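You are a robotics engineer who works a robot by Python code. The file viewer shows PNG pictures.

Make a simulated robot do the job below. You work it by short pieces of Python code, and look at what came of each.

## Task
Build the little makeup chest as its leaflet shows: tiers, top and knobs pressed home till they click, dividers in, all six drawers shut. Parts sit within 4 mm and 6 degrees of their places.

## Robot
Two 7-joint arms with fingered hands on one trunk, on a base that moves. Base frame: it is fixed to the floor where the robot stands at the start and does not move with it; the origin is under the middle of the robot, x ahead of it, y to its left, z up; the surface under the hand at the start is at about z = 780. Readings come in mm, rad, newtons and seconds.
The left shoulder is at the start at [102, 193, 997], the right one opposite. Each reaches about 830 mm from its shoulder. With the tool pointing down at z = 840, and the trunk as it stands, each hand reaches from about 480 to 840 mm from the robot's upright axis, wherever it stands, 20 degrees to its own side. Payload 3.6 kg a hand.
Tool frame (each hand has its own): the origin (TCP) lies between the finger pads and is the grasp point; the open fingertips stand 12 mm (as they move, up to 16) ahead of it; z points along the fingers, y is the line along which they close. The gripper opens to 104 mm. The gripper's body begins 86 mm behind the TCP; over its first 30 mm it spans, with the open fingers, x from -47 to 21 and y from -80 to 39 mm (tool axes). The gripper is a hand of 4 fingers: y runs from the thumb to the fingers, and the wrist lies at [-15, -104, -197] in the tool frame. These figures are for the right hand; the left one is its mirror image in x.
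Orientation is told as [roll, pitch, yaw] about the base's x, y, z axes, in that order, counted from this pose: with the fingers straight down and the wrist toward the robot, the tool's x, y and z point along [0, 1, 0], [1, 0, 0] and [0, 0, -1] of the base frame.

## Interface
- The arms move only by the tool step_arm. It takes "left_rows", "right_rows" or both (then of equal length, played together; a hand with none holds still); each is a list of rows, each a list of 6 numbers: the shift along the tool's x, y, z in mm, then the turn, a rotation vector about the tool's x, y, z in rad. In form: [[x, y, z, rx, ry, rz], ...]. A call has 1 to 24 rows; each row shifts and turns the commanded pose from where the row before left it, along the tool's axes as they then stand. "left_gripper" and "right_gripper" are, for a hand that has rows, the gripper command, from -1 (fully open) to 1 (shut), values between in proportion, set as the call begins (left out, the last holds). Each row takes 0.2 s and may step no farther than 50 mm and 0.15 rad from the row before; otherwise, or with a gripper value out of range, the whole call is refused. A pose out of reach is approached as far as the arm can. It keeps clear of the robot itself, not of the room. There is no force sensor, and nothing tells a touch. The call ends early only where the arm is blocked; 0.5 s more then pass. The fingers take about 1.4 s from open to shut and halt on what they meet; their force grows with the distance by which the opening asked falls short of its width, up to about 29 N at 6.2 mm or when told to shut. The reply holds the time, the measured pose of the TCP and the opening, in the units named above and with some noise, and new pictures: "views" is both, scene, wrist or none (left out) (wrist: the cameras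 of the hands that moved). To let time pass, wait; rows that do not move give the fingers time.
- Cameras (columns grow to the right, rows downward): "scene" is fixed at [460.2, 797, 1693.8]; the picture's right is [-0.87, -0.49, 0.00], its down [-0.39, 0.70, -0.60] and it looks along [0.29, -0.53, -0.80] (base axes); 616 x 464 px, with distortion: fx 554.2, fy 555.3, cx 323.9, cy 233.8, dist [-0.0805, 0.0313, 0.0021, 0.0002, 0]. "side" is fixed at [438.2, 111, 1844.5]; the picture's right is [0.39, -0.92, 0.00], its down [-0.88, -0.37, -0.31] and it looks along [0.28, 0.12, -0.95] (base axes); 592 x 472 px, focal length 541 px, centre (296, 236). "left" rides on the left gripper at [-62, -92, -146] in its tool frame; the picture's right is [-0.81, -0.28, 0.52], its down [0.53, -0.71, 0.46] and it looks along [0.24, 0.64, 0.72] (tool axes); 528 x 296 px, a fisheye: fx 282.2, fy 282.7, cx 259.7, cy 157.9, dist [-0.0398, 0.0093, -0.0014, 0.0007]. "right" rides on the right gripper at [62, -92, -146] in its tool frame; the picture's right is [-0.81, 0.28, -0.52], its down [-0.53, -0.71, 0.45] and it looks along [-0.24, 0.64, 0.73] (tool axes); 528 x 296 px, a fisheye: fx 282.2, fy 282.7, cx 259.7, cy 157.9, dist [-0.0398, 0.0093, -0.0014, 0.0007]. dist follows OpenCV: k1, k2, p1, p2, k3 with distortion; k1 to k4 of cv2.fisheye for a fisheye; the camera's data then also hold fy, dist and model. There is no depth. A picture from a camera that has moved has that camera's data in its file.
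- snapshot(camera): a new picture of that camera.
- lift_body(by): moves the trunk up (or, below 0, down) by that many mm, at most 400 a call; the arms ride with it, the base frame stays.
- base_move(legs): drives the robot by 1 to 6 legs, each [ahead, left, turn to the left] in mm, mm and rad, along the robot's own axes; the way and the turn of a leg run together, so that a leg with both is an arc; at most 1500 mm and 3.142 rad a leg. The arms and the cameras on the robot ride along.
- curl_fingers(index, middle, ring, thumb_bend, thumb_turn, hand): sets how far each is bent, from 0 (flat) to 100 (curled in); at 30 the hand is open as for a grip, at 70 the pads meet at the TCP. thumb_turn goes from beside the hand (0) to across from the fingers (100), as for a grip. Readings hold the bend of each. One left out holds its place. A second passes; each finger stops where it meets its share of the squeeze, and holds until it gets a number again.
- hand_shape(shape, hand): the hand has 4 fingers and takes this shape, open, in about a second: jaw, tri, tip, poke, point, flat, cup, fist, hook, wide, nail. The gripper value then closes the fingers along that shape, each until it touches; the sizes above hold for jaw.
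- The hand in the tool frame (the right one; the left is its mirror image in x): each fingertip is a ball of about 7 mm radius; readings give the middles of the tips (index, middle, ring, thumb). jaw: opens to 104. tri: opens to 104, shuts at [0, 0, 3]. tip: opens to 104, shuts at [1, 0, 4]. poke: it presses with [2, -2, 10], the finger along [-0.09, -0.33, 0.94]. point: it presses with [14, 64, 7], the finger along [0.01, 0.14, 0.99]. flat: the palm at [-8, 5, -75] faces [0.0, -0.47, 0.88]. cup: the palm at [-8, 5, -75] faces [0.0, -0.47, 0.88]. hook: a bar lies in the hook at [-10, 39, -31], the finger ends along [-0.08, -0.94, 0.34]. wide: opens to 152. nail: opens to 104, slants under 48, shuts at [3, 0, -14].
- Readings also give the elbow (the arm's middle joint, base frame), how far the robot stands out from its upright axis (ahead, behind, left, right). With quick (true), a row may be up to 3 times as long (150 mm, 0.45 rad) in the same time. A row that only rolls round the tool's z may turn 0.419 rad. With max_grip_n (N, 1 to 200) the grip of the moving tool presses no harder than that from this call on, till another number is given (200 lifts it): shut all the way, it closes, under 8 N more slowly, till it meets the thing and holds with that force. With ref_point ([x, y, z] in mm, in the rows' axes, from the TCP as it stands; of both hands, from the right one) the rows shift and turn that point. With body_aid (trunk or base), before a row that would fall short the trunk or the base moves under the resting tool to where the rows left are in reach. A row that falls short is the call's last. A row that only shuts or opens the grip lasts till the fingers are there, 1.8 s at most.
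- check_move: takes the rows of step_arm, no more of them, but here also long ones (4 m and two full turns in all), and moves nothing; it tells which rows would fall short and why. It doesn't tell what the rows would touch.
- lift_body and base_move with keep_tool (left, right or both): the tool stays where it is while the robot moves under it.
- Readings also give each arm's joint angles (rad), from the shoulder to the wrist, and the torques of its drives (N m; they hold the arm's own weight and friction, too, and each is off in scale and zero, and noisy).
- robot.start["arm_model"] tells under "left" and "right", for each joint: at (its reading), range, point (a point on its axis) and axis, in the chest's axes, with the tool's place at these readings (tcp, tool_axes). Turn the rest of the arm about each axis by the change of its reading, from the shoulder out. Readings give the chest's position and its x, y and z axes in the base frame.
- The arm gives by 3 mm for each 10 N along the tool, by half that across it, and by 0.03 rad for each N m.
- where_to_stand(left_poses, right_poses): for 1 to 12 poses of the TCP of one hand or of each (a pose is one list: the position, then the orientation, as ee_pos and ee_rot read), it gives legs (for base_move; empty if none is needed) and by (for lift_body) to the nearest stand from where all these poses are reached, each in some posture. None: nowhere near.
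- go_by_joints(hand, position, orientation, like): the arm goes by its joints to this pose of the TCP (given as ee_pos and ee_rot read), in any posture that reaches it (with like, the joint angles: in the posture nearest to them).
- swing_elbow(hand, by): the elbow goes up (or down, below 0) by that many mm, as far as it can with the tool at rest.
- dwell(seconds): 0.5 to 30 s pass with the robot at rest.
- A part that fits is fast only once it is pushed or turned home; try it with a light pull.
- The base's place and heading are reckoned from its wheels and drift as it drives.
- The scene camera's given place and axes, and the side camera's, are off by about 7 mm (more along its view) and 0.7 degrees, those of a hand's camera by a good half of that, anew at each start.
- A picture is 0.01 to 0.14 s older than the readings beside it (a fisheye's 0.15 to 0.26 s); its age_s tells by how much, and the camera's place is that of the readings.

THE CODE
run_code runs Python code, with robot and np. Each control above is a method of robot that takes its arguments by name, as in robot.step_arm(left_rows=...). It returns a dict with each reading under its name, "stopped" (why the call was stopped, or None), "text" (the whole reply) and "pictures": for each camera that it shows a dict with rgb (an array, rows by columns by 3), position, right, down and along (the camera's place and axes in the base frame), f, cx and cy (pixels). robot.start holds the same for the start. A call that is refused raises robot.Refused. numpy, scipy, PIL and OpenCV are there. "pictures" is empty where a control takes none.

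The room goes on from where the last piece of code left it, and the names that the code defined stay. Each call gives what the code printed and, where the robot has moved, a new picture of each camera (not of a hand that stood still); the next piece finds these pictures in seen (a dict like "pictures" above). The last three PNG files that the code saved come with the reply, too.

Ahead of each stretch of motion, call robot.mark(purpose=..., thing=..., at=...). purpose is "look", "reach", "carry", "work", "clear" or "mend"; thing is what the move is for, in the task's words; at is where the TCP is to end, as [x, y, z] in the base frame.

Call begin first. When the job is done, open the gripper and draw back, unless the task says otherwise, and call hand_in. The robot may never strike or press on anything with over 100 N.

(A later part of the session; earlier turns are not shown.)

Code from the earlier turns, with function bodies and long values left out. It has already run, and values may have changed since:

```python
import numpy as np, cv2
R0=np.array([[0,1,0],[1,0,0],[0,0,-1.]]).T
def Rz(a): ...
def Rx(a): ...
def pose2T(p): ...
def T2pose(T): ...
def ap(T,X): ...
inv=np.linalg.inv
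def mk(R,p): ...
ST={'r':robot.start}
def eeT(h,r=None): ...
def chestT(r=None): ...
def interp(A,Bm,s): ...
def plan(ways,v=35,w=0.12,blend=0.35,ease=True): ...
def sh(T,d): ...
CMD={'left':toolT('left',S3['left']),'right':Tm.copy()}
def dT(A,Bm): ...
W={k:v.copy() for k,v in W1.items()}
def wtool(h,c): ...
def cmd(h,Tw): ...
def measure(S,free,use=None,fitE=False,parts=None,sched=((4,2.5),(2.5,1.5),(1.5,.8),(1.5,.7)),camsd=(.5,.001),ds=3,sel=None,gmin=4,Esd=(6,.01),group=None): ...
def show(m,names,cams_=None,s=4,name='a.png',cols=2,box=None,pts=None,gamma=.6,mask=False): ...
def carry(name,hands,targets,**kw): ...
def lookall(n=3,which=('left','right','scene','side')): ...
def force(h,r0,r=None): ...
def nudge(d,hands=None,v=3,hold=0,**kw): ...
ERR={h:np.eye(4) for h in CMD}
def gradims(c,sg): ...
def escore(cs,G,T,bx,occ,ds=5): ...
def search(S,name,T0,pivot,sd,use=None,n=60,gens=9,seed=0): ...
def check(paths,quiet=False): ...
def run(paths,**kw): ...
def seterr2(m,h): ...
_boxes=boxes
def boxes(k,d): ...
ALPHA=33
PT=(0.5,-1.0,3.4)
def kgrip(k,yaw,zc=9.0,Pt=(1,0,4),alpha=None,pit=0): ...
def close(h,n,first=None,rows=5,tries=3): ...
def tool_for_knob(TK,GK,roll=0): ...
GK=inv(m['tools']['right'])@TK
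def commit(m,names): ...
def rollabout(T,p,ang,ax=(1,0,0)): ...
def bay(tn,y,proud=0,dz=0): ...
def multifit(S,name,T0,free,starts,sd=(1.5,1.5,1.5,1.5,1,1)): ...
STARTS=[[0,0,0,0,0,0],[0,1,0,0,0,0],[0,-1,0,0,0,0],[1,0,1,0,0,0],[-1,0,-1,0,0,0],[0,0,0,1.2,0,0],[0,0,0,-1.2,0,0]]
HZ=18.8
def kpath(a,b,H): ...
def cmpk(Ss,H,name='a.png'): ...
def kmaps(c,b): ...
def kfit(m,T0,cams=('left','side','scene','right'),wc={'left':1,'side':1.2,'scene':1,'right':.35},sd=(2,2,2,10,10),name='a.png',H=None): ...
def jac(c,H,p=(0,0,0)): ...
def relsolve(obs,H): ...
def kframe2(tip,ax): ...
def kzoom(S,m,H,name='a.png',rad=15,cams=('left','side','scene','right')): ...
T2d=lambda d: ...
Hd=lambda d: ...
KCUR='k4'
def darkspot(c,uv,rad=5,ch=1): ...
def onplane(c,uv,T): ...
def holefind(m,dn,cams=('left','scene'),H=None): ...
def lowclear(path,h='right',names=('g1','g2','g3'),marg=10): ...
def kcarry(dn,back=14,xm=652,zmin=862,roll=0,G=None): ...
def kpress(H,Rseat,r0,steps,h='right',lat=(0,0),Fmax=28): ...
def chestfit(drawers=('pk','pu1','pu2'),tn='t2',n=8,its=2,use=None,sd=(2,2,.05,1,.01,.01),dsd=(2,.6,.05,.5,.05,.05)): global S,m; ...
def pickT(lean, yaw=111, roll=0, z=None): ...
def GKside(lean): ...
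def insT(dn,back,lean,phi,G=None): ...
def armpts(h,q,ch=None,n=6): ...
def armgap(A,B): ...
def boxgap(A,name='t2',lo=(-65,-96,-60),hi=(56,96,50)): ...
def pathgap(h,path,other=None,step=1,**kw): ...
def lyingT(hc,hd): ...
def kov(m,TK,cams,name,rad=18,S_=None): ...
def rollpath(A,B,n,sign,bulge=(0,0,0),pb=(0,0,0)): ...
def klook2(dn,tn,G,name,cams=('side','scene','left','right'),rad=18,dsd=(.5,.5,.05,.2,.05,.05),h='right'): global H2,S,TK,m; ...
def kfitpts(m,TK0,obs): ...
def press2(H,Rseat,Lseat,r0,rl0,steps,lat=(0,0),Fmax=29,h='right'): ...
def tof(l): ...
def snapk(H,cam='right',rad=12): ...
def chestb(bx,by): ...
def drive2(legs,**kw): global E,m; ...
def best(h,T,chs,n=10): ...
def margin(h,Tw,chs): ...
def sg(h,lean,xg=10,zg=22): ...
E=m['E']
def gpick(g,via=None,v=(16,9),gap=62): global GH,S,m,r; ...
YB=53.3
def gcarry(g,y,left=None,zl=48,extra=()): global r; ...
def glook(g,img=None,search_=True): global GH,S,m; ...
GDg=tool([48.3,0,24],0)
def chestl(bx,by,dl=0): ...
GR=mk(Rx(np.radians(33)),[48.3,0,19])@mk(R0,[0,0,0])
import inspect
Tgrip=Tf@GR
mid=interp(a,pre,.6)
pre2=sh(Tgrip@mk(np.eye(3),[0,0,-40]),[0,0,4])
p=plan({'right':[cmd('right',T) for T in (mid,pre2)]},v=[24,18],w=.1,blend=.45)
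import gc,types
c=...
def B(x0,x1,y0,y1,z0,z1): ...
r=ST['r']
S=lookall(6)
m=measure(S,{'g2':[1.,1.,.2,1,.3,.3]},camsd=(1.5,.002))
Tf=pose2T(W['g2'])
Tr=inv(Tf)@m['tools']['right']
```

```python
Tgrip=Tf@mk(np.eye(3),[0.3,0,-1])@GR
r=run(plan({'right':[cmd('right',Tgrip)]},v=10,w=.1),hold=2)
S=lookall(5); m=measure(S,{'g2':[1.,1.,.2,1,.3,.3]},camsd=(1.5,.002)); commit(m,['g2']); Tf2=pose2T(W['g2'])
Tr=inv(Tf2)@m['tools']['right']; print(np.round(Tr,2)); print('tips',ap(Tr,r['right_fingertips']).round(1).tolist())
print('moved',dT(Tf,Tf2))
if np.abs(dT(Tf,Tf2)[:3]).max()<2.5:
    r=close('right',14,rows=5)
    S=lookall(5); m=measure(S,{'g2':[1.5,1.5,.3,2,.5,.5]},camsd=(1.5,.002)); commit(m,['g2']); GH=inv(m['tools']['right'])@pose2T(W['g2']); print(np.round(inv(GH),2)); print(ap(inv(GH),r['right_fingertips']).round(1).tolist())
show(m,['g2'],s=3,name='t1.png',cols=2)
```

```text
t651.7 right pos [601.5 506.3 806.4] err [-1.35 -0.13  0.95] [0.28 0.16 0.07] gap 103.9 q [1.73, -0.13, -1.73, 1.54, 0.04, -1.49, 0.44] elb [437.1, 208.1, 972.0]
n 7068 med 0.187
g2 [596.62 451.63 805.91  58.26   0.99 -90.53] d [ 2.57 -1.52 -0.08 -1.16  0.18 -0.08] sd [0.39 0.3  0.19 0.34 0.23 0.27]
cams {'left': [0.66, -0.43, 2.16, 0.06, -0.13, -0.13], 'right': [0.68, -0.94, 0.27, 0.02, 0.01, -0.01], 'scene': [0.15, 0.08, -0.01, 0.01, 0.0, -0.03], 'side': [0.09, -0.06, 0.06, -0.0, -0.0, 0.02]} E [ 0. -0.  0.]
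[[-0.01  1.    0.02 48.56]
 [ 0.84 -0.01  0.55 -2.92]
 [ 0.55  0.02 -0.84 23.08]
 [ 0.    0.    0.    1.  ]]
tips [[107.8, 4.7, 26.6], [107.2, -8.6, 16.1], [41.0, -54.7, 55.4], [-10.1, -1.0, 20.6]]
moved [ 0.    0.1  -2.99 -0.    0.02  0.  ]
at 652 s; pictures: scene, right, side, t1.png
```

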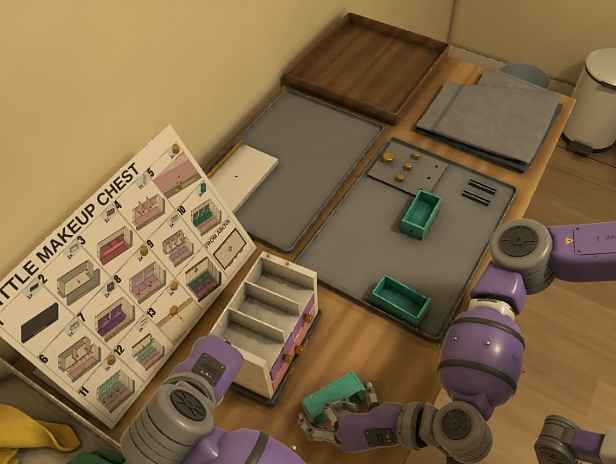

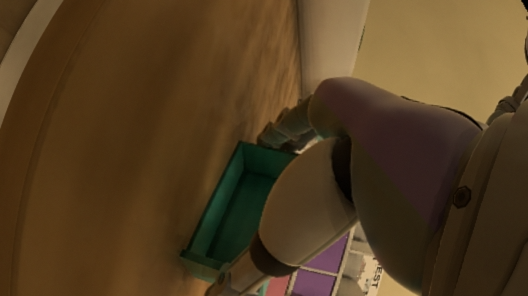

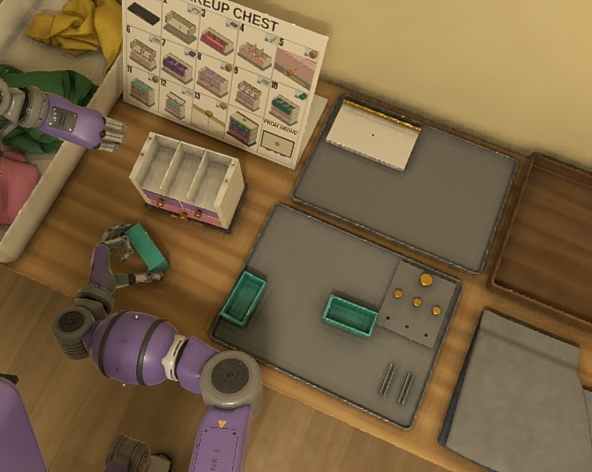

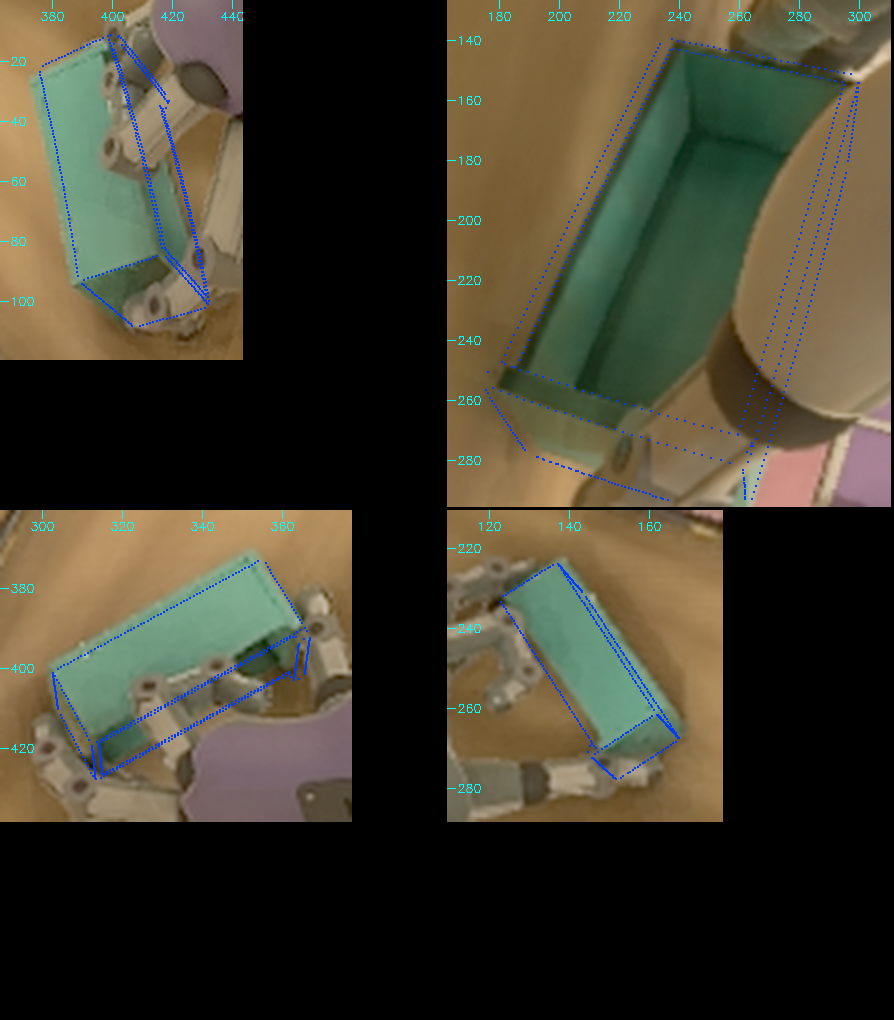

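```python
S=lookall(8)
T=search(S,'g2',pose2T(W['g2']),ap(pose2T(W['g2']),[48,0,16]),(3,3,.5,3,1,1),n=50,gens=7); W['g2']=T2pose(T)
m=measure(S,{'g2':[2,2,.5,2,1,1]},camsd=(1.5,.002)); commit(m,['g2']); Tf2=pose2T(W['g2'])
Tr=inv(Tf2)@m['tools']['right']; print(np.round(Tr,2)); print('tips',ap(Tr,r['right_fingertips']).round(1).tolist())
print('moved',dT(Tf,Tf2), r['right_fingertips'], r['right_bend'])
show(m,['g2'],s=5,name='t2.png',cols=2)
```

```text
search [ 0.34  2.1  -2.77  5.8  -1.9  -0.39] 1129.0
n 7214 med 0.185
g2 [601.07 449.84 801.85  60.17  -0.14 -84.81] d [ 0.36 -0.25  0.04  0.03 -0.66 -0.1 ] sd [0.32 0.28 0.36 0.23 0.33 0.39]
cams {'left': [0.71, -0.44, 2.1, 0.06, -0.14, -0.12], 'right': [0.63, 0.63, 0.26, -0.01, 0.01, -0.0], 'scene': [0.15, 0.08, -0.01, 0.01, 0.0, -0.03], 'side': [0.07, -0.05, 0.1, -0.0, 0.0, 0.02]} E [ 0. -0.  0.]
[[-0.01  1.   -0.02 47.48]
 [ 0.89  0.01  0.46 -3.82]
 [ 0.46 -0.01 -0.89 25.6 ]
 [ 0.    0.    0.    1.  ]]
tips [[106.7, 5.1, 26.3], [106.0, -9.2, 17.1], [42.0, -52.2, 63.2], [-11.2, -3.1, 25.0]]
moved [ 0.78  4.19 -7.71  0.1  -0.01 -0.02] [[7.9, 59.3, 2.5], [-9.0, 58.5, 4.0], [-25.5, -6.6, -55.6], [0.7, -58.7, 1.9]] [30.0, 30.0, 95.0, 33.0, 97.0]
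at 652 s; pictures: t2.png
```

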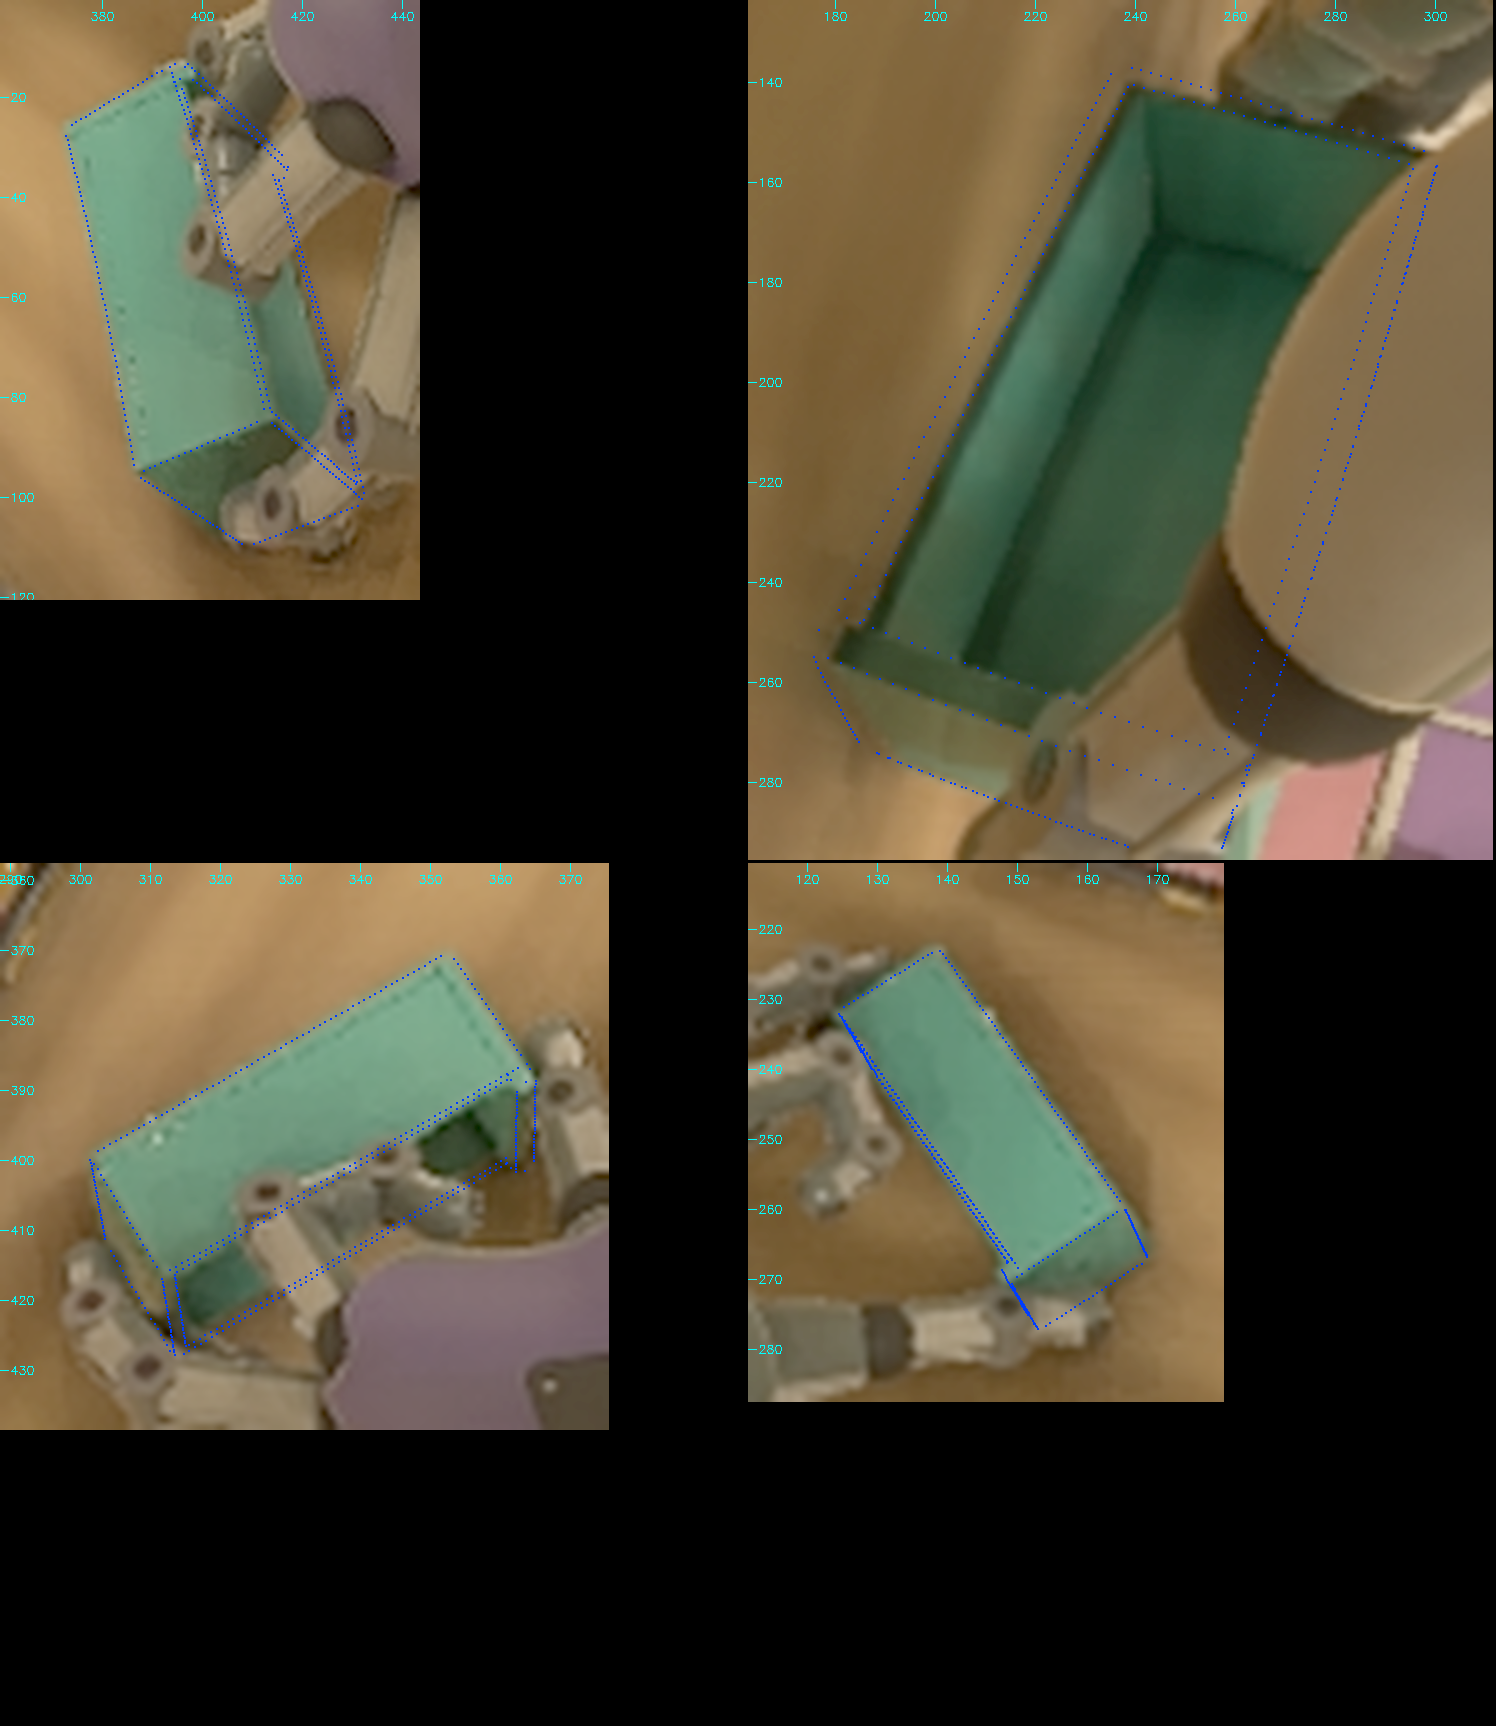

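```python
res=[]
for th in (0,4,8,12,16):
  for sl in (0,3,6):
    T=Tf@mk(np.eye(3),[0,0,-sl]); T=T@rollabout(np.eye(4),[0,24,0],np.radians(th))
    W['g2']=T2pose(T)
    import io,contextlib
    with contextlib.redirect_stdout(io.StringIO()):
        mm=measure(S,{'g2':[2,2,.3,2,.5,3]},camsd=(1,.0015),sched=((2.5,1.5),(1.5,.8),(1.5,.7)))
    res.append((th,sl,mm)); 
    print(th,sl,np.round(mm['W']['g2'],1))
```

```text
0 0 [596.3 452.  805.8  59.4   1.2 -89.2]
0 3 [598.  451.1 805.9  59.2   0.9 -92.3]
0 6 [601.7 449.2 805.8  59.7   0.9 -90.7]
4 0 [598.1 451.  805.8  58.9   1.  -89.2]
4 3 [601.6 449.2 805.7  59.7   0.9 -90.5]
4 6 [600.3 450.  805.7  59.7   1.2 -86.4]
8 0 [600.1 450.  805.5  59.6   1.2 -86.1]
8 3 [600.3 450.1 805.6  59.7   1.  -86. ]
8 6 [600.6 449.9 805.6  60.    0.9 -85.5]
12 0 [600.2 450.1 805.3  59.6   1.  -85.8]
12 3 [600.7 449.8 805.3  60.1   0.8 -85.2]
12 6 [602.6 449.  805.6  59.9   0.9 -79.3]
16 0 [600.5 449.8 804.9  60.    0.9 -84.7]
16 3 [603.  448.7 805.1  59.7   0.9 -76.2]
16 6 [604.1 448.5 805.2  59.7   0.7 -73.1]
(S, name, T0, free, starts, sd=(1.5, 1.5, 1.5, 1.5, 1, 1))
at 652 s; pictures: none, as the robot has not moved
```

```python
out=[]
for th,sl,mm in res:
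    cs=list(mm['cams'].values()); G_=[gradims(c,.7) for c in cs]; T,bx=mm['sc']['g2']
    out.append((escore(cs,G_,T,bx,[],2),th,sl,mm)); 
out.sort(key=lambda o:-o[0])
for o in out[:6]: print(round(o[0]),np.round(o[3]['W']['g2'],1))
m=out[0][3]; commit(m,['g2']); Tf2=pose2T(W['g2'])
Tr=inv(Tf2)@m['tools']['right']; print(np.round(Tr,2)); print('tips',ap(Tr,r['right_fingertips']).round(1).tolist())
show(m,['g2'],s=4,name='t1.png',cols=2)
```

```text
2989 [601.6 449.2 805.7  59.7   0.9 -90.5]
2989 [601.7 449.2 805.8  59.7   0.9 -90.7]
2890 [600.3 450.  805.7  59.7   1.2 -86.4]
2885 [600.1 450.  805.5  59.6   1.2 -86.1]
2782 [600.2 450.1 805.3  59.6   1.  -85.8]
2769 [600.3 450.1 805.6  59.7   1.  -86. ]
[[ 0.    1.   -0.   46.85]
 [ 0.84 -0.    0.55 -1.9 ]
 [ 0.55 -0.   -0.84 26.92]
 [ 0.    0.    0.    1.  ]]
tips [[106.2, 5.9, 29.0], [105.3, -7.4, 18.4], [40.2, -53.7, 59.5], [-11.9, -0.1, 25.9]]
at 652 s; pictures: t1.png
```

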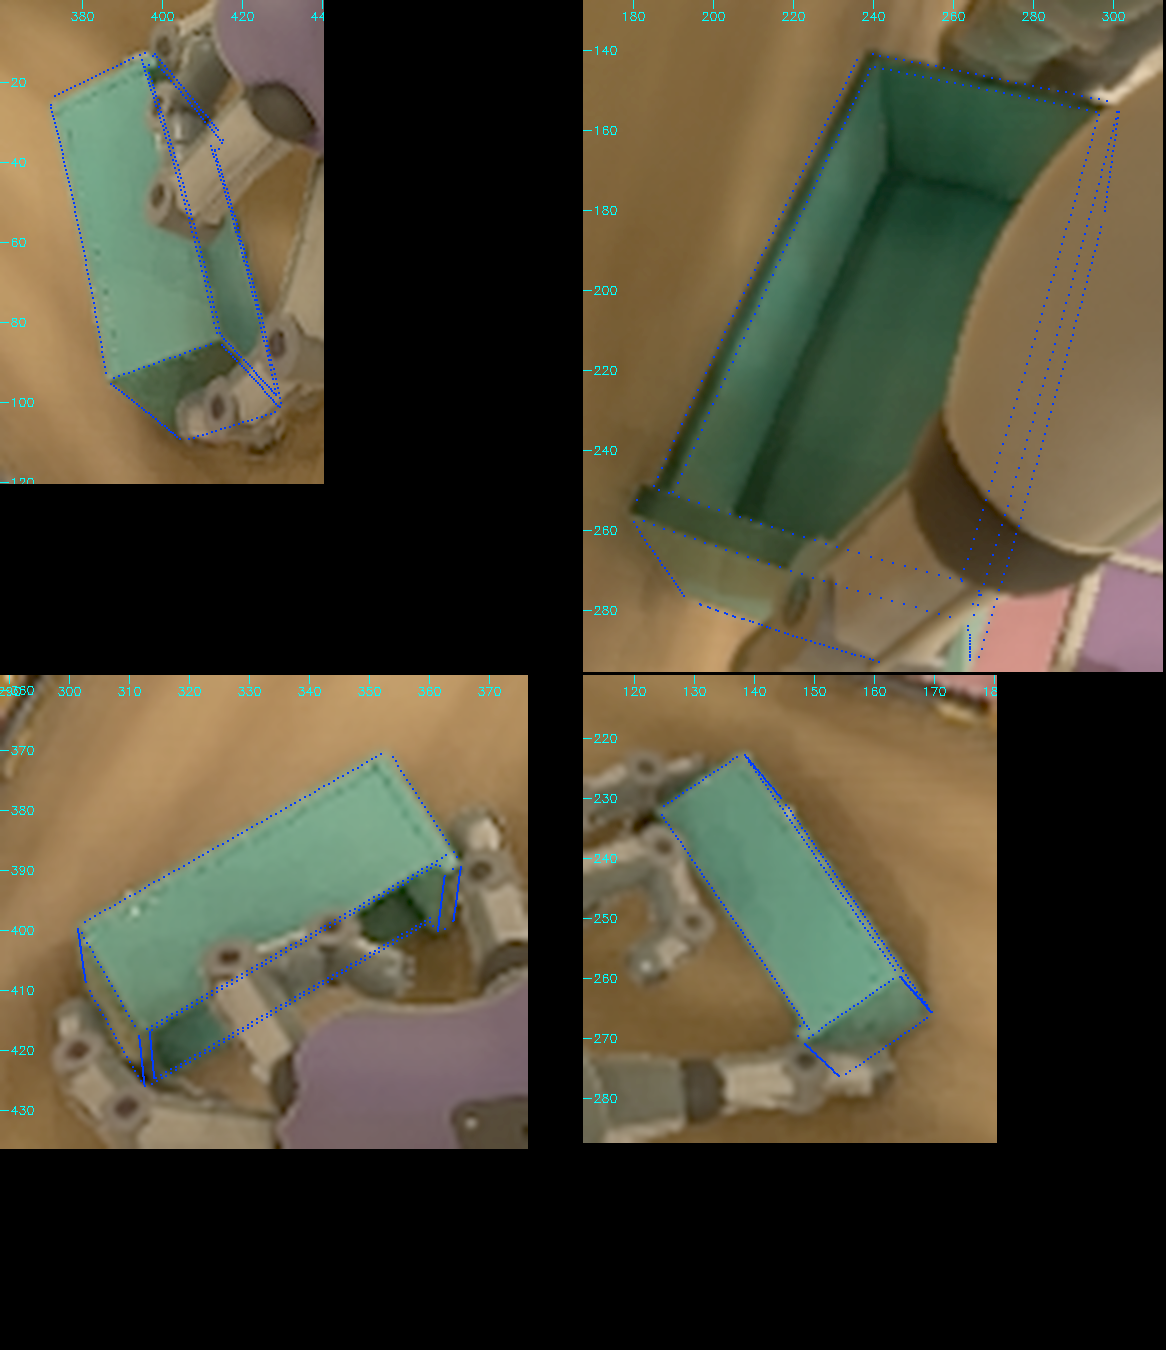

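```python
r=close('right',14,first=pose2T(W['g2'])[:3,:3]@np.array([1.0,0,0]),rows=5)
S=lookall(6); out=multifit(S,'g2',pose2T(W['g2']),{},STARTS[:3]+STARTS[5:]); m=out[0][1]
for sc,mm in out[:3]: print(round(sc),np.round(mm['W']['g2'],1))
GH=inv(m['tools']['right'])@pose2T(W['g2']); print(np.round(inv(GH),2)); print(ap(inv(GH),r['right_fingertips']).round(1).tolist())
show(m,['g2'],s=3,name='t2.png',cols=2)
```

```text
gap 94.0 [[8.7, 54.5, 3.5], [-8.7, 54.5, 4.3], [-25.3, -5.9, -63.1], [0.3, -54.2, 4.0]]
2937 [603.1 450.1 803.7  59.8   0.8 -89.6]
2928 [603.2 450.2 804.4  59.8   0.9 -90.2]
2925 [603.2 450.2 804.   59.8   0.8 -89.9]
[[ 0.    1.   -0.   48.81]
 [ 0.84 -0.    0.53 -2.73]
 [ 0.53 -0.   -0.84 29.13]
 [ 0.    0.    0.    1.  ]]
[[103.3, 6.3, 30.6], [103.3, -7.9, 20.6], [42.9, -57.8, 68.9], [-5.4, -0.2, 26.1]]
at 653 s; pictures: scene, right, side, t2.png
```

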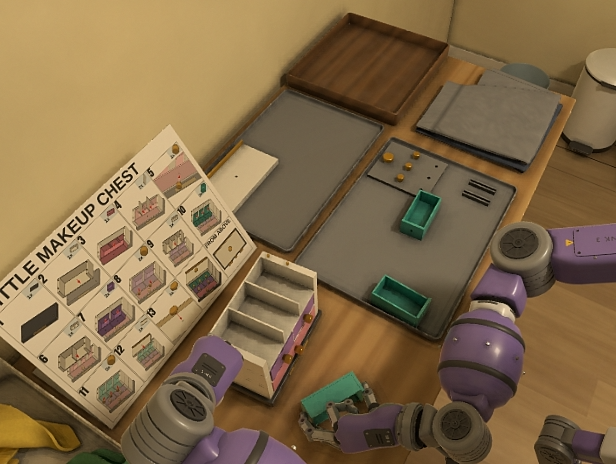

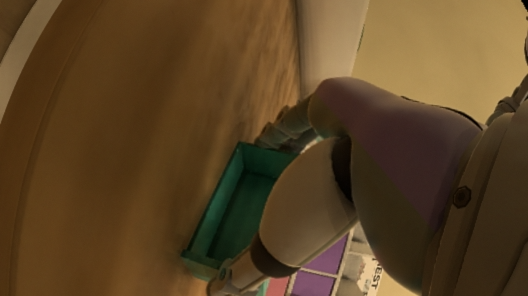

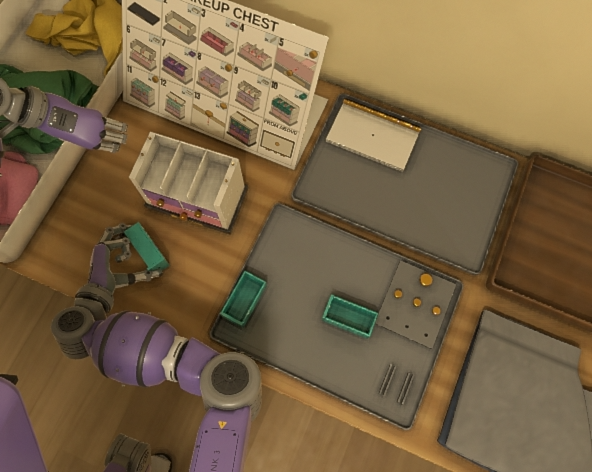

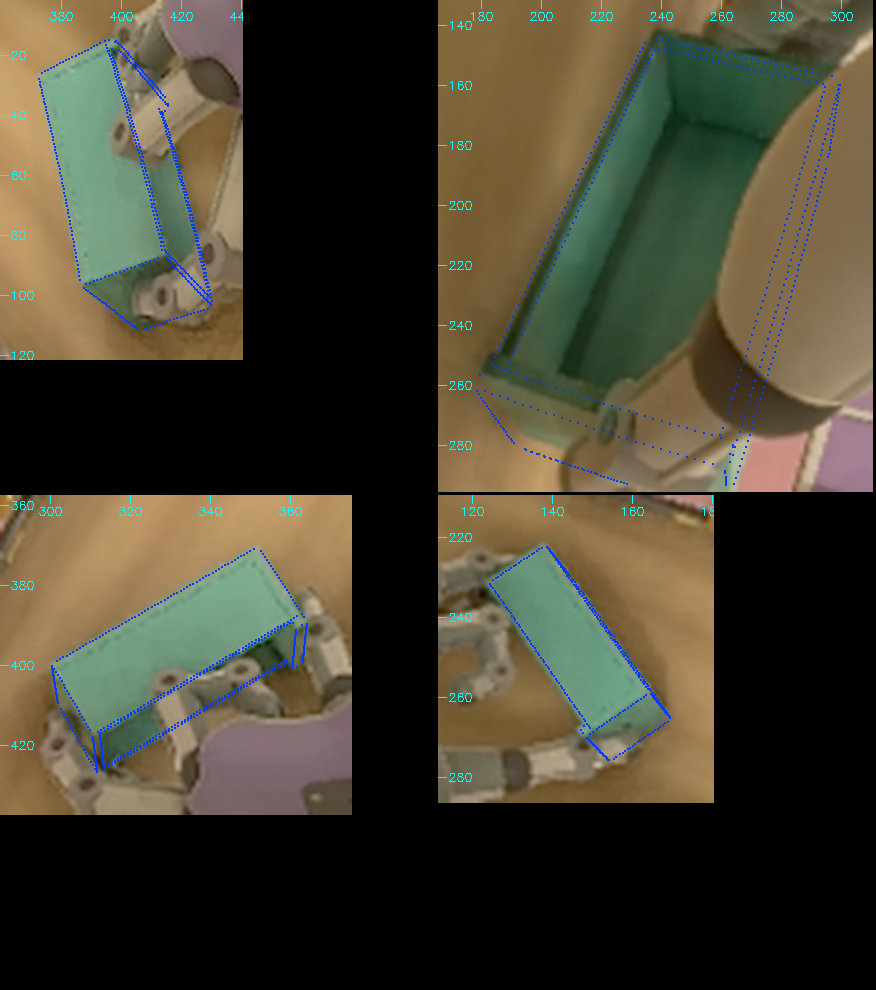

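```python
Tg2=pose2T(W['g2']); Tg2[2,3]=805.9; W['g2']=T2pose(Tg2); GH=inv(m['tools']['right'])@Tg2; seterr2(m,'right')
ch=chestT()
for cx,cy in ((600,500),(610,490)):
  for yaw in (0,15,30,45):
    T=mk(Rz(np.radians(yaw)),[cx,cy,783.2])@mk(np.eye(3),[-48.3,0,0])
    print(cx,cy,yaw,'R',margin('right',T@inv(GH),ch),'L',margin('left',T@GDg,ch))
```

```text
600 500 0 R (0.63, 2, [439, 98, 973]) L (0.43, 4, [373, 748, 1125])
600 500 15 R (0.68, 2, [449, 83, 1004]) L (0.43, 4, [389, 733, 1116])
600 500 30 R (0.67, 2, [445, 85, 994]) L (0.48, 4, [406, 712, 1113])
600 500 45 R (0.61, 2, [458, 103, 1027]) L (0.48, 3, [424, 682, 1129])
610 490 0 R (0.65, 2, [440, 90, 976]) L (0.47, 4, [352, 751, 1007])
610 490 15 R (0.7, 2, [448, 77, 1008]) L (0.48, 4, [385, 735, 1061])
610 490 30 R (0.69, 2, [447, 80, 1000]) L (0.52, 4, [414, 701, 1112])
610 490 45 R (0.62, 2, [457, 100, 1025]) L (0.47, 3, [431, 670, 1130])
at 653 s; pictures: none, as the robot has not moved
```

```python
Tset=mk(Rz(np.radians(28)),[606,495,783.2])@mk(np.eye(3),[-48.3,0,0])
Cc=mk(np.eye(3),[48.3,0,16]); corners=np.array([[x,y,z] for x in(0,96.6) for y in(-24,24) for z in(0,35)])
ways=[sh(Tg2,[0,0,7])]
for s_ in (.2,.4,.6,.8,1.):
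    T=interp(Tg2@Cc,Tset@Cc,s_)@inv(Cc); T=sh(T,[0,0,783.2+(8 if s_<1 else 6)-ap(T,corners)[:,2].min()]); ways.append(T)
p=carry('g2',['right'],ways,v=[4,14,14,14,14,10],w=.1,blend=.4)
pathgap('right',p['right'],step=3,name='t3',lo=(-68,-96,-100))
robot.mark(purpose='mend',thing='fallen green drawer: stand it upright',at=(Tset@inv(GH))[:3,3].round().tolist())
r=run(p,hold=2)
S=lookall(6); out=multifit(S,'g2',wtool('right',S['right'])@GH,{},STARTS[:3]+STARTS[5:]); m=out[0][1]
for sc,mm in out[:3]: print(round(sc),np.round(mm['W']['g2'],1))
G_=inv(m['tools']['right'])@pose2T(W['g2']); d=dT(GH,G_); print('slip',d[:3],np.degrees(d[3:]))
show(m,['g2'],s=3,name='t1.png',cols=2)
```

```text
0 [604.0, 505.0, 808.0] chest (52, 19) arm (120, 11, 3) table 7 q [1.7, -0.1, -1.7, 1.5, 0.0, -1.5, 0.4]
3 [604.0, 505.0, 819.0] chest (48, 19) arm (114, 11, 4) table 18 q [1.7, -0.1, -1.6, 1.6, 0.1, -1.5, 0.4]
6 [604.0, 504.0, 827.0] chest (42, 19) arm (127, 11, 4) table 26 q [1.7, -0.1, -1.4, 1.6, 0.2, -1.4, 0.5]
9 [604.0, 503.0, 831.0] chest (35, 19) arm (116, 16, 19) table 30 q [1.6, 0.0, -1.3, 1.6, 0.4, -1.4, 0.6]
12 [604.0, 501.0, 831.0] chest (25, 16) arm (113, 16, 19) table 30 q [1.6, 0.0, -1.2, 1.6, 0.5, -1.3, 0.6]
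15 [605.0, 498.0, 827.0] chest (15, 16) arm (118, 16, 19) table 26 q [1.5, 0.1, -1.0, 1.6, 0.7, -1.2, 0.6]
18 [606.0, 495.0, 818.0] chest (7, 16) arm (134, 16, 19) table 17 q [1.4, 0.1, -0.9, 1.5, 0.8, -1.1, 0.7]
19 [606.0, 495.0, 816.0] chest (6, 16) arm (137, 16, 19) table 15 q [1.4, 0.1, -0.9, 1.5, 0.8, -1.1, 0.7]
t657.7 right pos [602.9 497.2 817.7] err [-2.44  0.27  1.53] [0.09 0.44 0.28] gap 94.5 q [1.47, 0.17, -1.02, 1.51, 0.92, -1.03, 0.73] elb [409.8, 112.3, 913.5]
2554 [562.7 473.9 788.8  28.4   0.1  -0.2]
2294 [562.5 472.3 786.5  28.2   0.6  -0.3]
2289 [562.5 472.4 786.5  28.2   0.6  -0.1]
slip [1.98 1.01 1.14] [-0.24 -0.42  0.08]
at 658 s; pictures: scene, right, side, t1.png
```

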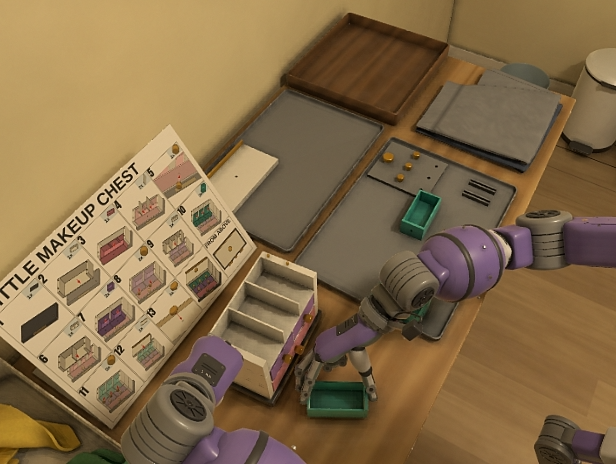

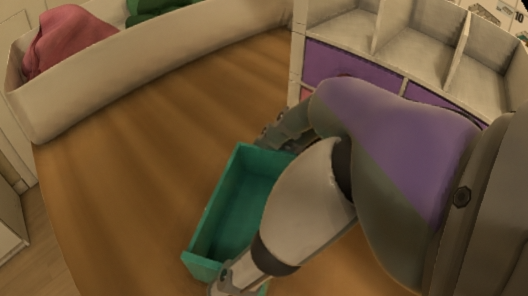

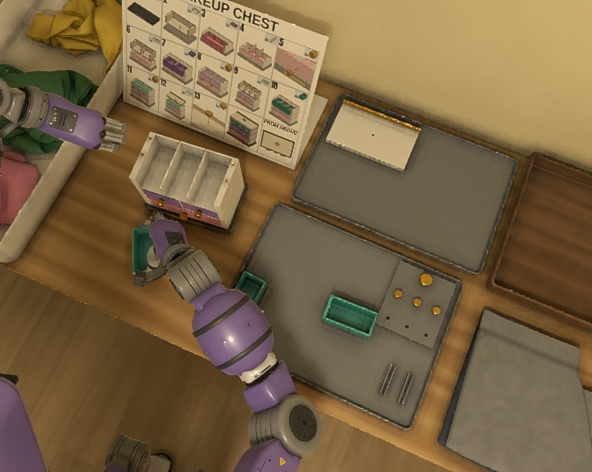

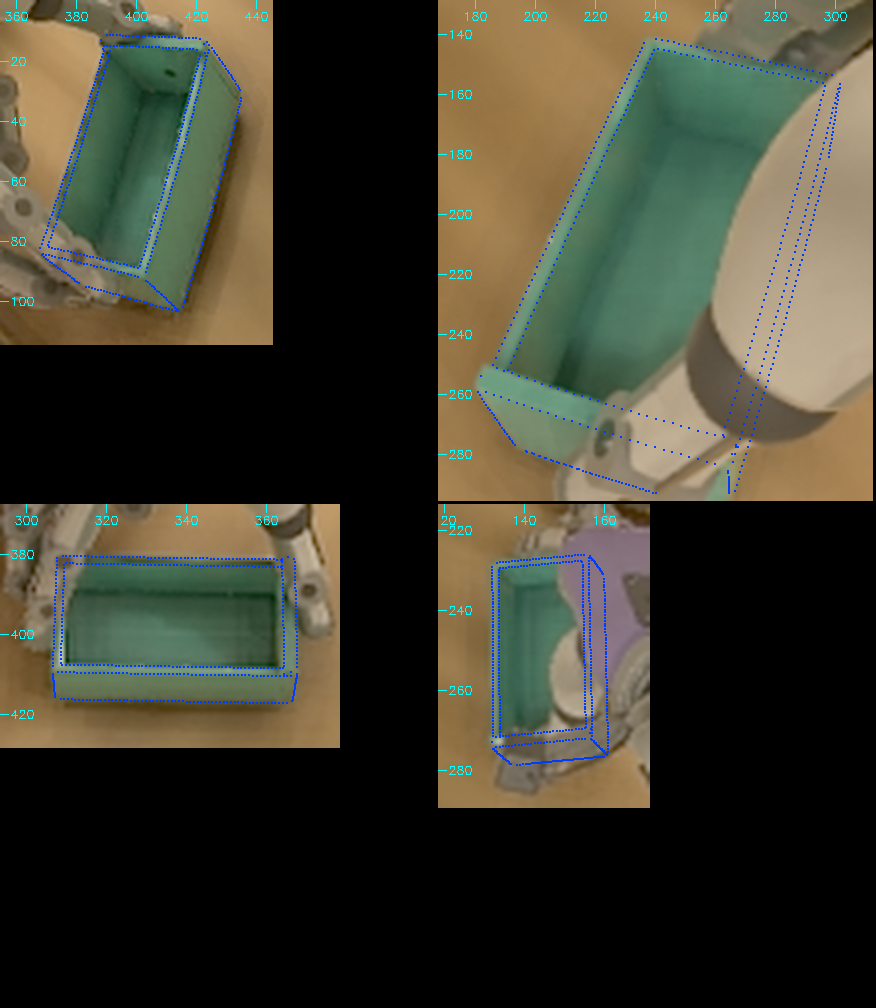

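```python
GH=G_; r0=ST['r']
r=nudge([0,0,-6.0],['right'],v=2.5,hold=1); print(force('right',r0).round(1))
robot.mark(purpose='clear',thing='green drawer',at=(E@CMD['right'])[:3,3].round().tolist())
r=run({'right':[CMD['right']]*2},grip={'right':-1},max_grip_n=200)
S=lookall(6); out=multifit(S,'g2',sh(pose2T(W['g2']),[0,0,783.2-W['g2'][2]]),{},STARTS[:3],sd=(1.5,1.5,.3,1.5,.2,.2)); m=out[0][1]
for sc,mm in out[:3]: print(round(sc),np.round(mm['W']['g2'],1))
def GDt(h,t=14,z=28): return mk(Rx(np.radians(t if h=='left' else -t))@R0,[48.3,0,z])
ch=chestT()
for nm,T in [(g,pose2T(W[g])) for g in('g2','g1','g3')]+[('bay%d'%i,bay('t3',y,27,20)) for i,y in enumerate((YB,0,-YB))]:
    print(nm,'L',margin('left',T@GDt('left'),ch),'R',margin('right',T@GDt('right'),ch),'R6',margin('right',T@GDt('right',6),ch))
```

```text
t658.6 right pos [604.2 497.8 811.3] err [-1.14  0.87  1.13] [0.13 0.26 0.11] gap 94.5 q [1.46, 0.17, -1.02, 1.5, 0.91, -1.02, 0.73] elb [406.7, 113.1, 911.4]
[ 0.7  1.5 -0.8]
t659.9 right pos [604.2 497.9 811.6] err [-1.14  0.97  1.43] [0.13 0.26 0.11] gap 97.3 q [1.46, 0.17, -1.02, 1.5, 0.91, -1.03, 0.73] elb [406.7, 113.1, 911.4]
2325 [562.1 474.7 783.1  28.8   0.1  -0.2]
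2310 [562.2 474.6 783.1  28.8   0.1  -0.2]
2053 [562.6 473.4 782.6  28.4   0.2  -0.1]
g2 L (0.46, 6, [434, 666, 1126]) R (0.32, 2, [443, 194, 986]) R6 (0.39, 2, [447, 172, 988])
g1 L (0.47, 2, [468, 521, 1119]) R (0.54, 3, [456, 59, 1127]) R6 (0.54, 4, [447, 29, 1122])
g3 L (0.13, 2, [444, 413, 1052]) R (0.24, 3, [452, 51, 1141]) R6 (0.32, 3, [442, 23, 1142])
bay0 L (0.57, 1, [422, 678, 1159]) R None R6 None
bay1 L (0.58, 1, [440, 638, 1160]) R (0.09, 2, [441, 262, 1138]) R6 (0.21, 2, [453, 227, 1142])
bay2 L (0.6, 1, [454, 594, 1159]) R (0.3, 2, [458, 199, 1150]) R6 (0.4, 2, [463, 170, 1149])
at 672 s; pictures: scene, right, side
```

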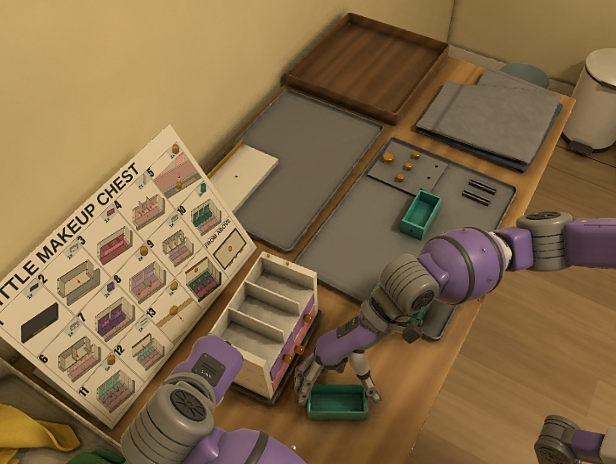

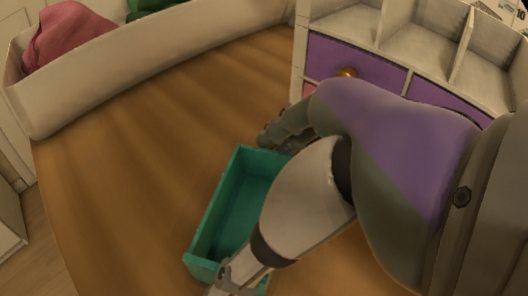

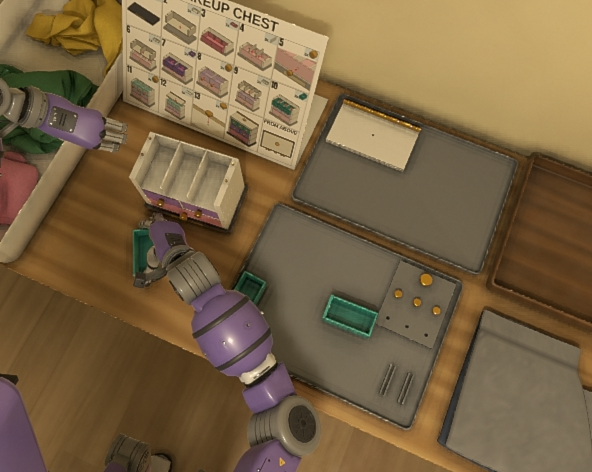

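```python
print(S['r']['right_finger_gap'], {k:v for k,v in S['right'].items() if k not in('rgb','frgb')}.keys())
rr=robot.snapshot(camera='right'); print(rr['text'][:900])
print(np.round(GK,3), KCUR, ALPHA, PT)
Tg=lambda y: bay('t3',y,0,0)
def hT(y,back=0): return Tg(y)@mk(np.array([[0,0,-1.],[0,1,0],[1,0,0]]),[-back,0,HZ])
for bx,by in ((75,331),(150,290),(150,331),(110,300),(200,331)):
    c=chestb(bx,by)
    print((bx,by),'ins',[margin('right',tool_for_knob(hT(y),GK),c)[:2] for y in(YB,0,-YB)],'pick',[ (margin('right',kgrip(k,0,11.3,PT,pit=2),c) or [None])[:2] for k in('k1','k3')],
      'g3 R',(margin('right',pose2T(W['g3'])@GDt('right',10),c) or [None])[:2],'bay2 R',(margin('right',bay('t3',-YB,27,20)@GDt('right',10),c) or [None])[:2],'g3 L',(margin('left',pose2T(W['g3'])@GDt('left',10),c) or [None])[:2])
```

```text
97.3 dict_keys(['position', 'right', 'down', 'along', 'f', 'cx', 'cy', 'fy', 'dist', 'model', 'age_s'])
taken
[[-0.81 -0.04  0.58 -5.13]
 [ 0.    1.    0.08 -0.29]
 [-0.58  0.06 -0.81 11.98]
 [ 0.    0.    0.    1.  ]] k4 33 (0.5, -1.0, 3.4)
(75, 331) ins [(0.58, 2), (0.74, 2), (0.8, 4)] pick [(0.99, 4), (0.55, 4)] g3 R (0.28, 3) bay2 R (0.35, 2) g3 L (0.08, 2)
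(150, 290) ins [(0.5, 2), (0.67, 2), (0.56, 4)] pick [(0.96, 4), (1.05, 6)] g3 R (0.31, 6) bay2 R (0.34, 2) g3 L (0.39, 2)
(150, 331) ins [(0.63, 2), (0.57, 4), (0.49, 4)] pick [(1.07, 4), (0.97, 6)] g3 R (0.33, 6) bay2 R (0.47, 2) g3 L (0.25, 2)
(110, 300) ins [(0.52, 2), (0.68, 2), (0.7, 4)] pick [(1.18, 4), (0.97, 5)] g3 R (0.33, 3) bay2 R (0.32, 2) g3 L (0.3, 2)
(200, 331) ins [(0.52, 4), (0.4, 4), (0.31, 4)] pick [(0.86, 4), (0.9, 5)] g3 R (0.26, 6) bay2 R (0.48, 6) g3 L (0.3, 2)
at 674 s; pictures: none, as the robot has not moved
```

```python
TL=E@CMD['left']@ERR['left']
print(ap(inv(pose2T(W['t3']))@TL,[[-8,59,3],[9,59,4],[26,30,-14],[0,-59,2],[0,74,-30]]).round())
GL=GDt('left',14,29); GRr=GDt('right',10,29.5)
a=E@CMD['right']@ERR['right']
T3h=sh(pose2T(W['g3'])@GRr,[0,0,30])
w1=sh(a@mk(np.eye(3),[0,0,-26]),[0,0,10])
w2=interp(a,T3h,.2); w2[:3,3]=[600,420,880]
w3=interp(a,T3h,.75); w3[:3,3]=[625,190,880]
pr=plan({'right':[cmd('right',T) for T in (w1,w2,w3,T3h)]},v=[12,34,42,30],w=.14,blend=.45)['right']
T2h=sh(pose2T(W['g2'])@GL,[0,0,30])
l1=interp(TL,T2h,.35); l1[:3,3]=[680,600,965]
l2=interp(TL,T2h,.85); l2[:3,3]=[606,520,900]
pl=plan({'left':[cmd('left',T) for T in (l1,l2,T2h)]},v=[26,26,16],w=.14,blend=.45)['left']
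print(len(pr),len(pl))
n=max(len(pr),len(pl)+7); pr=pr+[pr[-1]]*(n-len(pr)); pl=[CMD['left']]*(n-len(pl))+pl
p={'right':pr,'left':pl}; check(p)
pathgap('right',pr,pl,step=2,name='t3',lo=(-68,-96,-100)); print(); pathgap('left',pl,pr,step=2,name='t3',lo=(-68,-96,-100))
```

```text
[[ -8.  96.  63.]
 [  8.  96.  69.]
 [ 18. 124.  92.]
 [  4. 214.  67.]
 [-14.  82.  96.]]
20 18
25 rows: every row is in reach
0 [607.0, 493.0, 816.0] chest (5, 16) arm (139, 16, 19) table 15 q [1.5, 0.2, -1.0, 1.5, 0.9, -1.0, 0.7]
2 [611.0, 482.0, 837.0] chest (3, 16) arm (131, 16, 19) table 36 q [1.5, 0.2, -1.0, 1.5, 0.9, -1.1, 0.8]
4 [606.0, 452.0, 860.0] chest (12, 16) arm (149, 16, 19) table 59 q [1.5, 0.3, -1.0, 1.7, 0.8, -1.3, 1.0]
6 [602.0, 408.0, 876.0] chest (25, 16) arm (189, 16, 16) table 75 q [1.6, 0.3, -1.0, 1.8, 0.7, -1.5, 1.3]
8 [606.0, 356.0, 878.0] chest (43, 16) arm (208, 21, 16) table 77 q [1.6, 0.3, -1.0, 1.9, 0.7, -1.7, 1.5]
10 [612.0, 303.0, 878.0] chest (86, 19) arm (199, 21, 16) table 77 q [1.6, 0.4, -0.9, 1.9, 0.7, -1.9, 1.6]
12 [618.0, 250.0, 878.0] chest (119, 21) arm (201, 21, 16) table 77 q [1.8, 0.5, -1.1, 1.8, 0.8, -2.0, 1.8]
14 [624.0, 197.0, 875.0] chest (107, 21) arm (212, 11, 21) table 74 q [1.9, 0.5, -1.3, 1.7, 1.0, -2.0, 2.0]
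16 [632.0, 142.0, 863.0] chest (118, 21) arm (197, 11, 21) table 62 q [2.0, 0.6, -1.5, 1.6, 1.1, -2.0, 2.2]
18 [640.0, 88.0, 846.0] chest (160, 21) arm (199, 11, 21) table 45 q [2.1, 0.6, -1.7, 1.4, 1.2, -2.0, 2.2]
20 [642.0, 75.0, 843.0] chest (164, 11) arm (177, 11, 21) table 42 q [2.1, 0.6, -1.7, 1.3, 1.2, -2.0, 2.2]
22 [642.0, 75.0, 843.0] chest (164, 11) arm (155, 11, 21) table 42 q [2.1, 0.6, -1.7, 1.3, 1.2, -2.0, 2.2]
24 [642.0, 75.0, 843.0] chest (164, 11) arm (145, 11, 21) table 42 q [2.1, 0.6, -1.7, 1.3, 1.2, -2.0, 2.2]

0 [747.0, 617.0, 957.0] chest (29, 19) arm (139, 19, 16) table 156 q [1.9, 0.7, -0.7, 1.0, 1.6, -1.5, -1.5]
2 [747.0, 617.0, 957.0] chest (29, 19) arm (131, 19, 16) table 156 q [1.9, 0.7, -0.7, 1.0, 1.6, -1.5, -1.5]
4 [747.0, 617.0, 957.0] chest (29, 19) arm (149, 19, 16) table 156 q [1.9, 0.7, -0.7, 1.0, 1.6, -1.5, -1.5]
6 [747.0, 617.0, 957.0] chest (29, 19) arm (189, 16, 16) table 156 q [1.9, 0.7, -0.7, 1.0, 1.6, -1.5, -1.5]
8 [727.0, 612.0, 960.0] chest (31, 19) arm (208, 16, 21) table 159 q [1.8, 0.8, -0.7, 1.3, 1.5, -1.4, -1.2]
10 [702.0, 605.0, 963.0] chest (34, 19) arm (199, 16, 21) table 162 q [1.7, 0.9, -0.7, 1.6, 1.4, -1.3, -0.7]
12 [679.0, 594.0, 961.0] chest (29, 20) arm (201, 16, 21) table 160 q [1.6, 1.0, -0.7, 1.8, 1.2, -1.3, -0.3]
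14 [658.0, 576.0, 948.0] chest (16, 19) arm (212, 21, 11) table 147 q [1.6, 0.9, -0.8, 1.9, 0.9, -1.4, 0.1]
16 [639.0, 555.0, 931.0] chest (1, 19) arm (197, 21, 11) table 130 q [1.6, 0.9, -0.8, 2.0, 0.7, -1.6, 0.5]
18 [620.0, 534.0, 914.0] chest (8, 19) arm (199, 21, 11) table 113 q [1.6, 0.8, -0.9, 2.1, 0.6, -1.8, 0.8]
20 [609.0, 517.0, 892.0] chest (18, 16) arm (177, 21, 11) table 91 q [1.6, 0.7, -1.0, 2.0, 0.5, -2.0, 1.0]
22 [606.0, 505.0, 865.0] chest (20, 16) arm (155, 21, 11) table 64 q [1.7, 0.7, -1.2, 2.0, 0.6, -2.0, 1.3]
24 [605.0, 498.0, 844.0] chest (22, 16) arm (145, 21, 11) table 43 q [1.8, 0.6, -1.3, 1.9, 0.6, -2.0, 1.5]
at 676 s; pictures: scene, side
```

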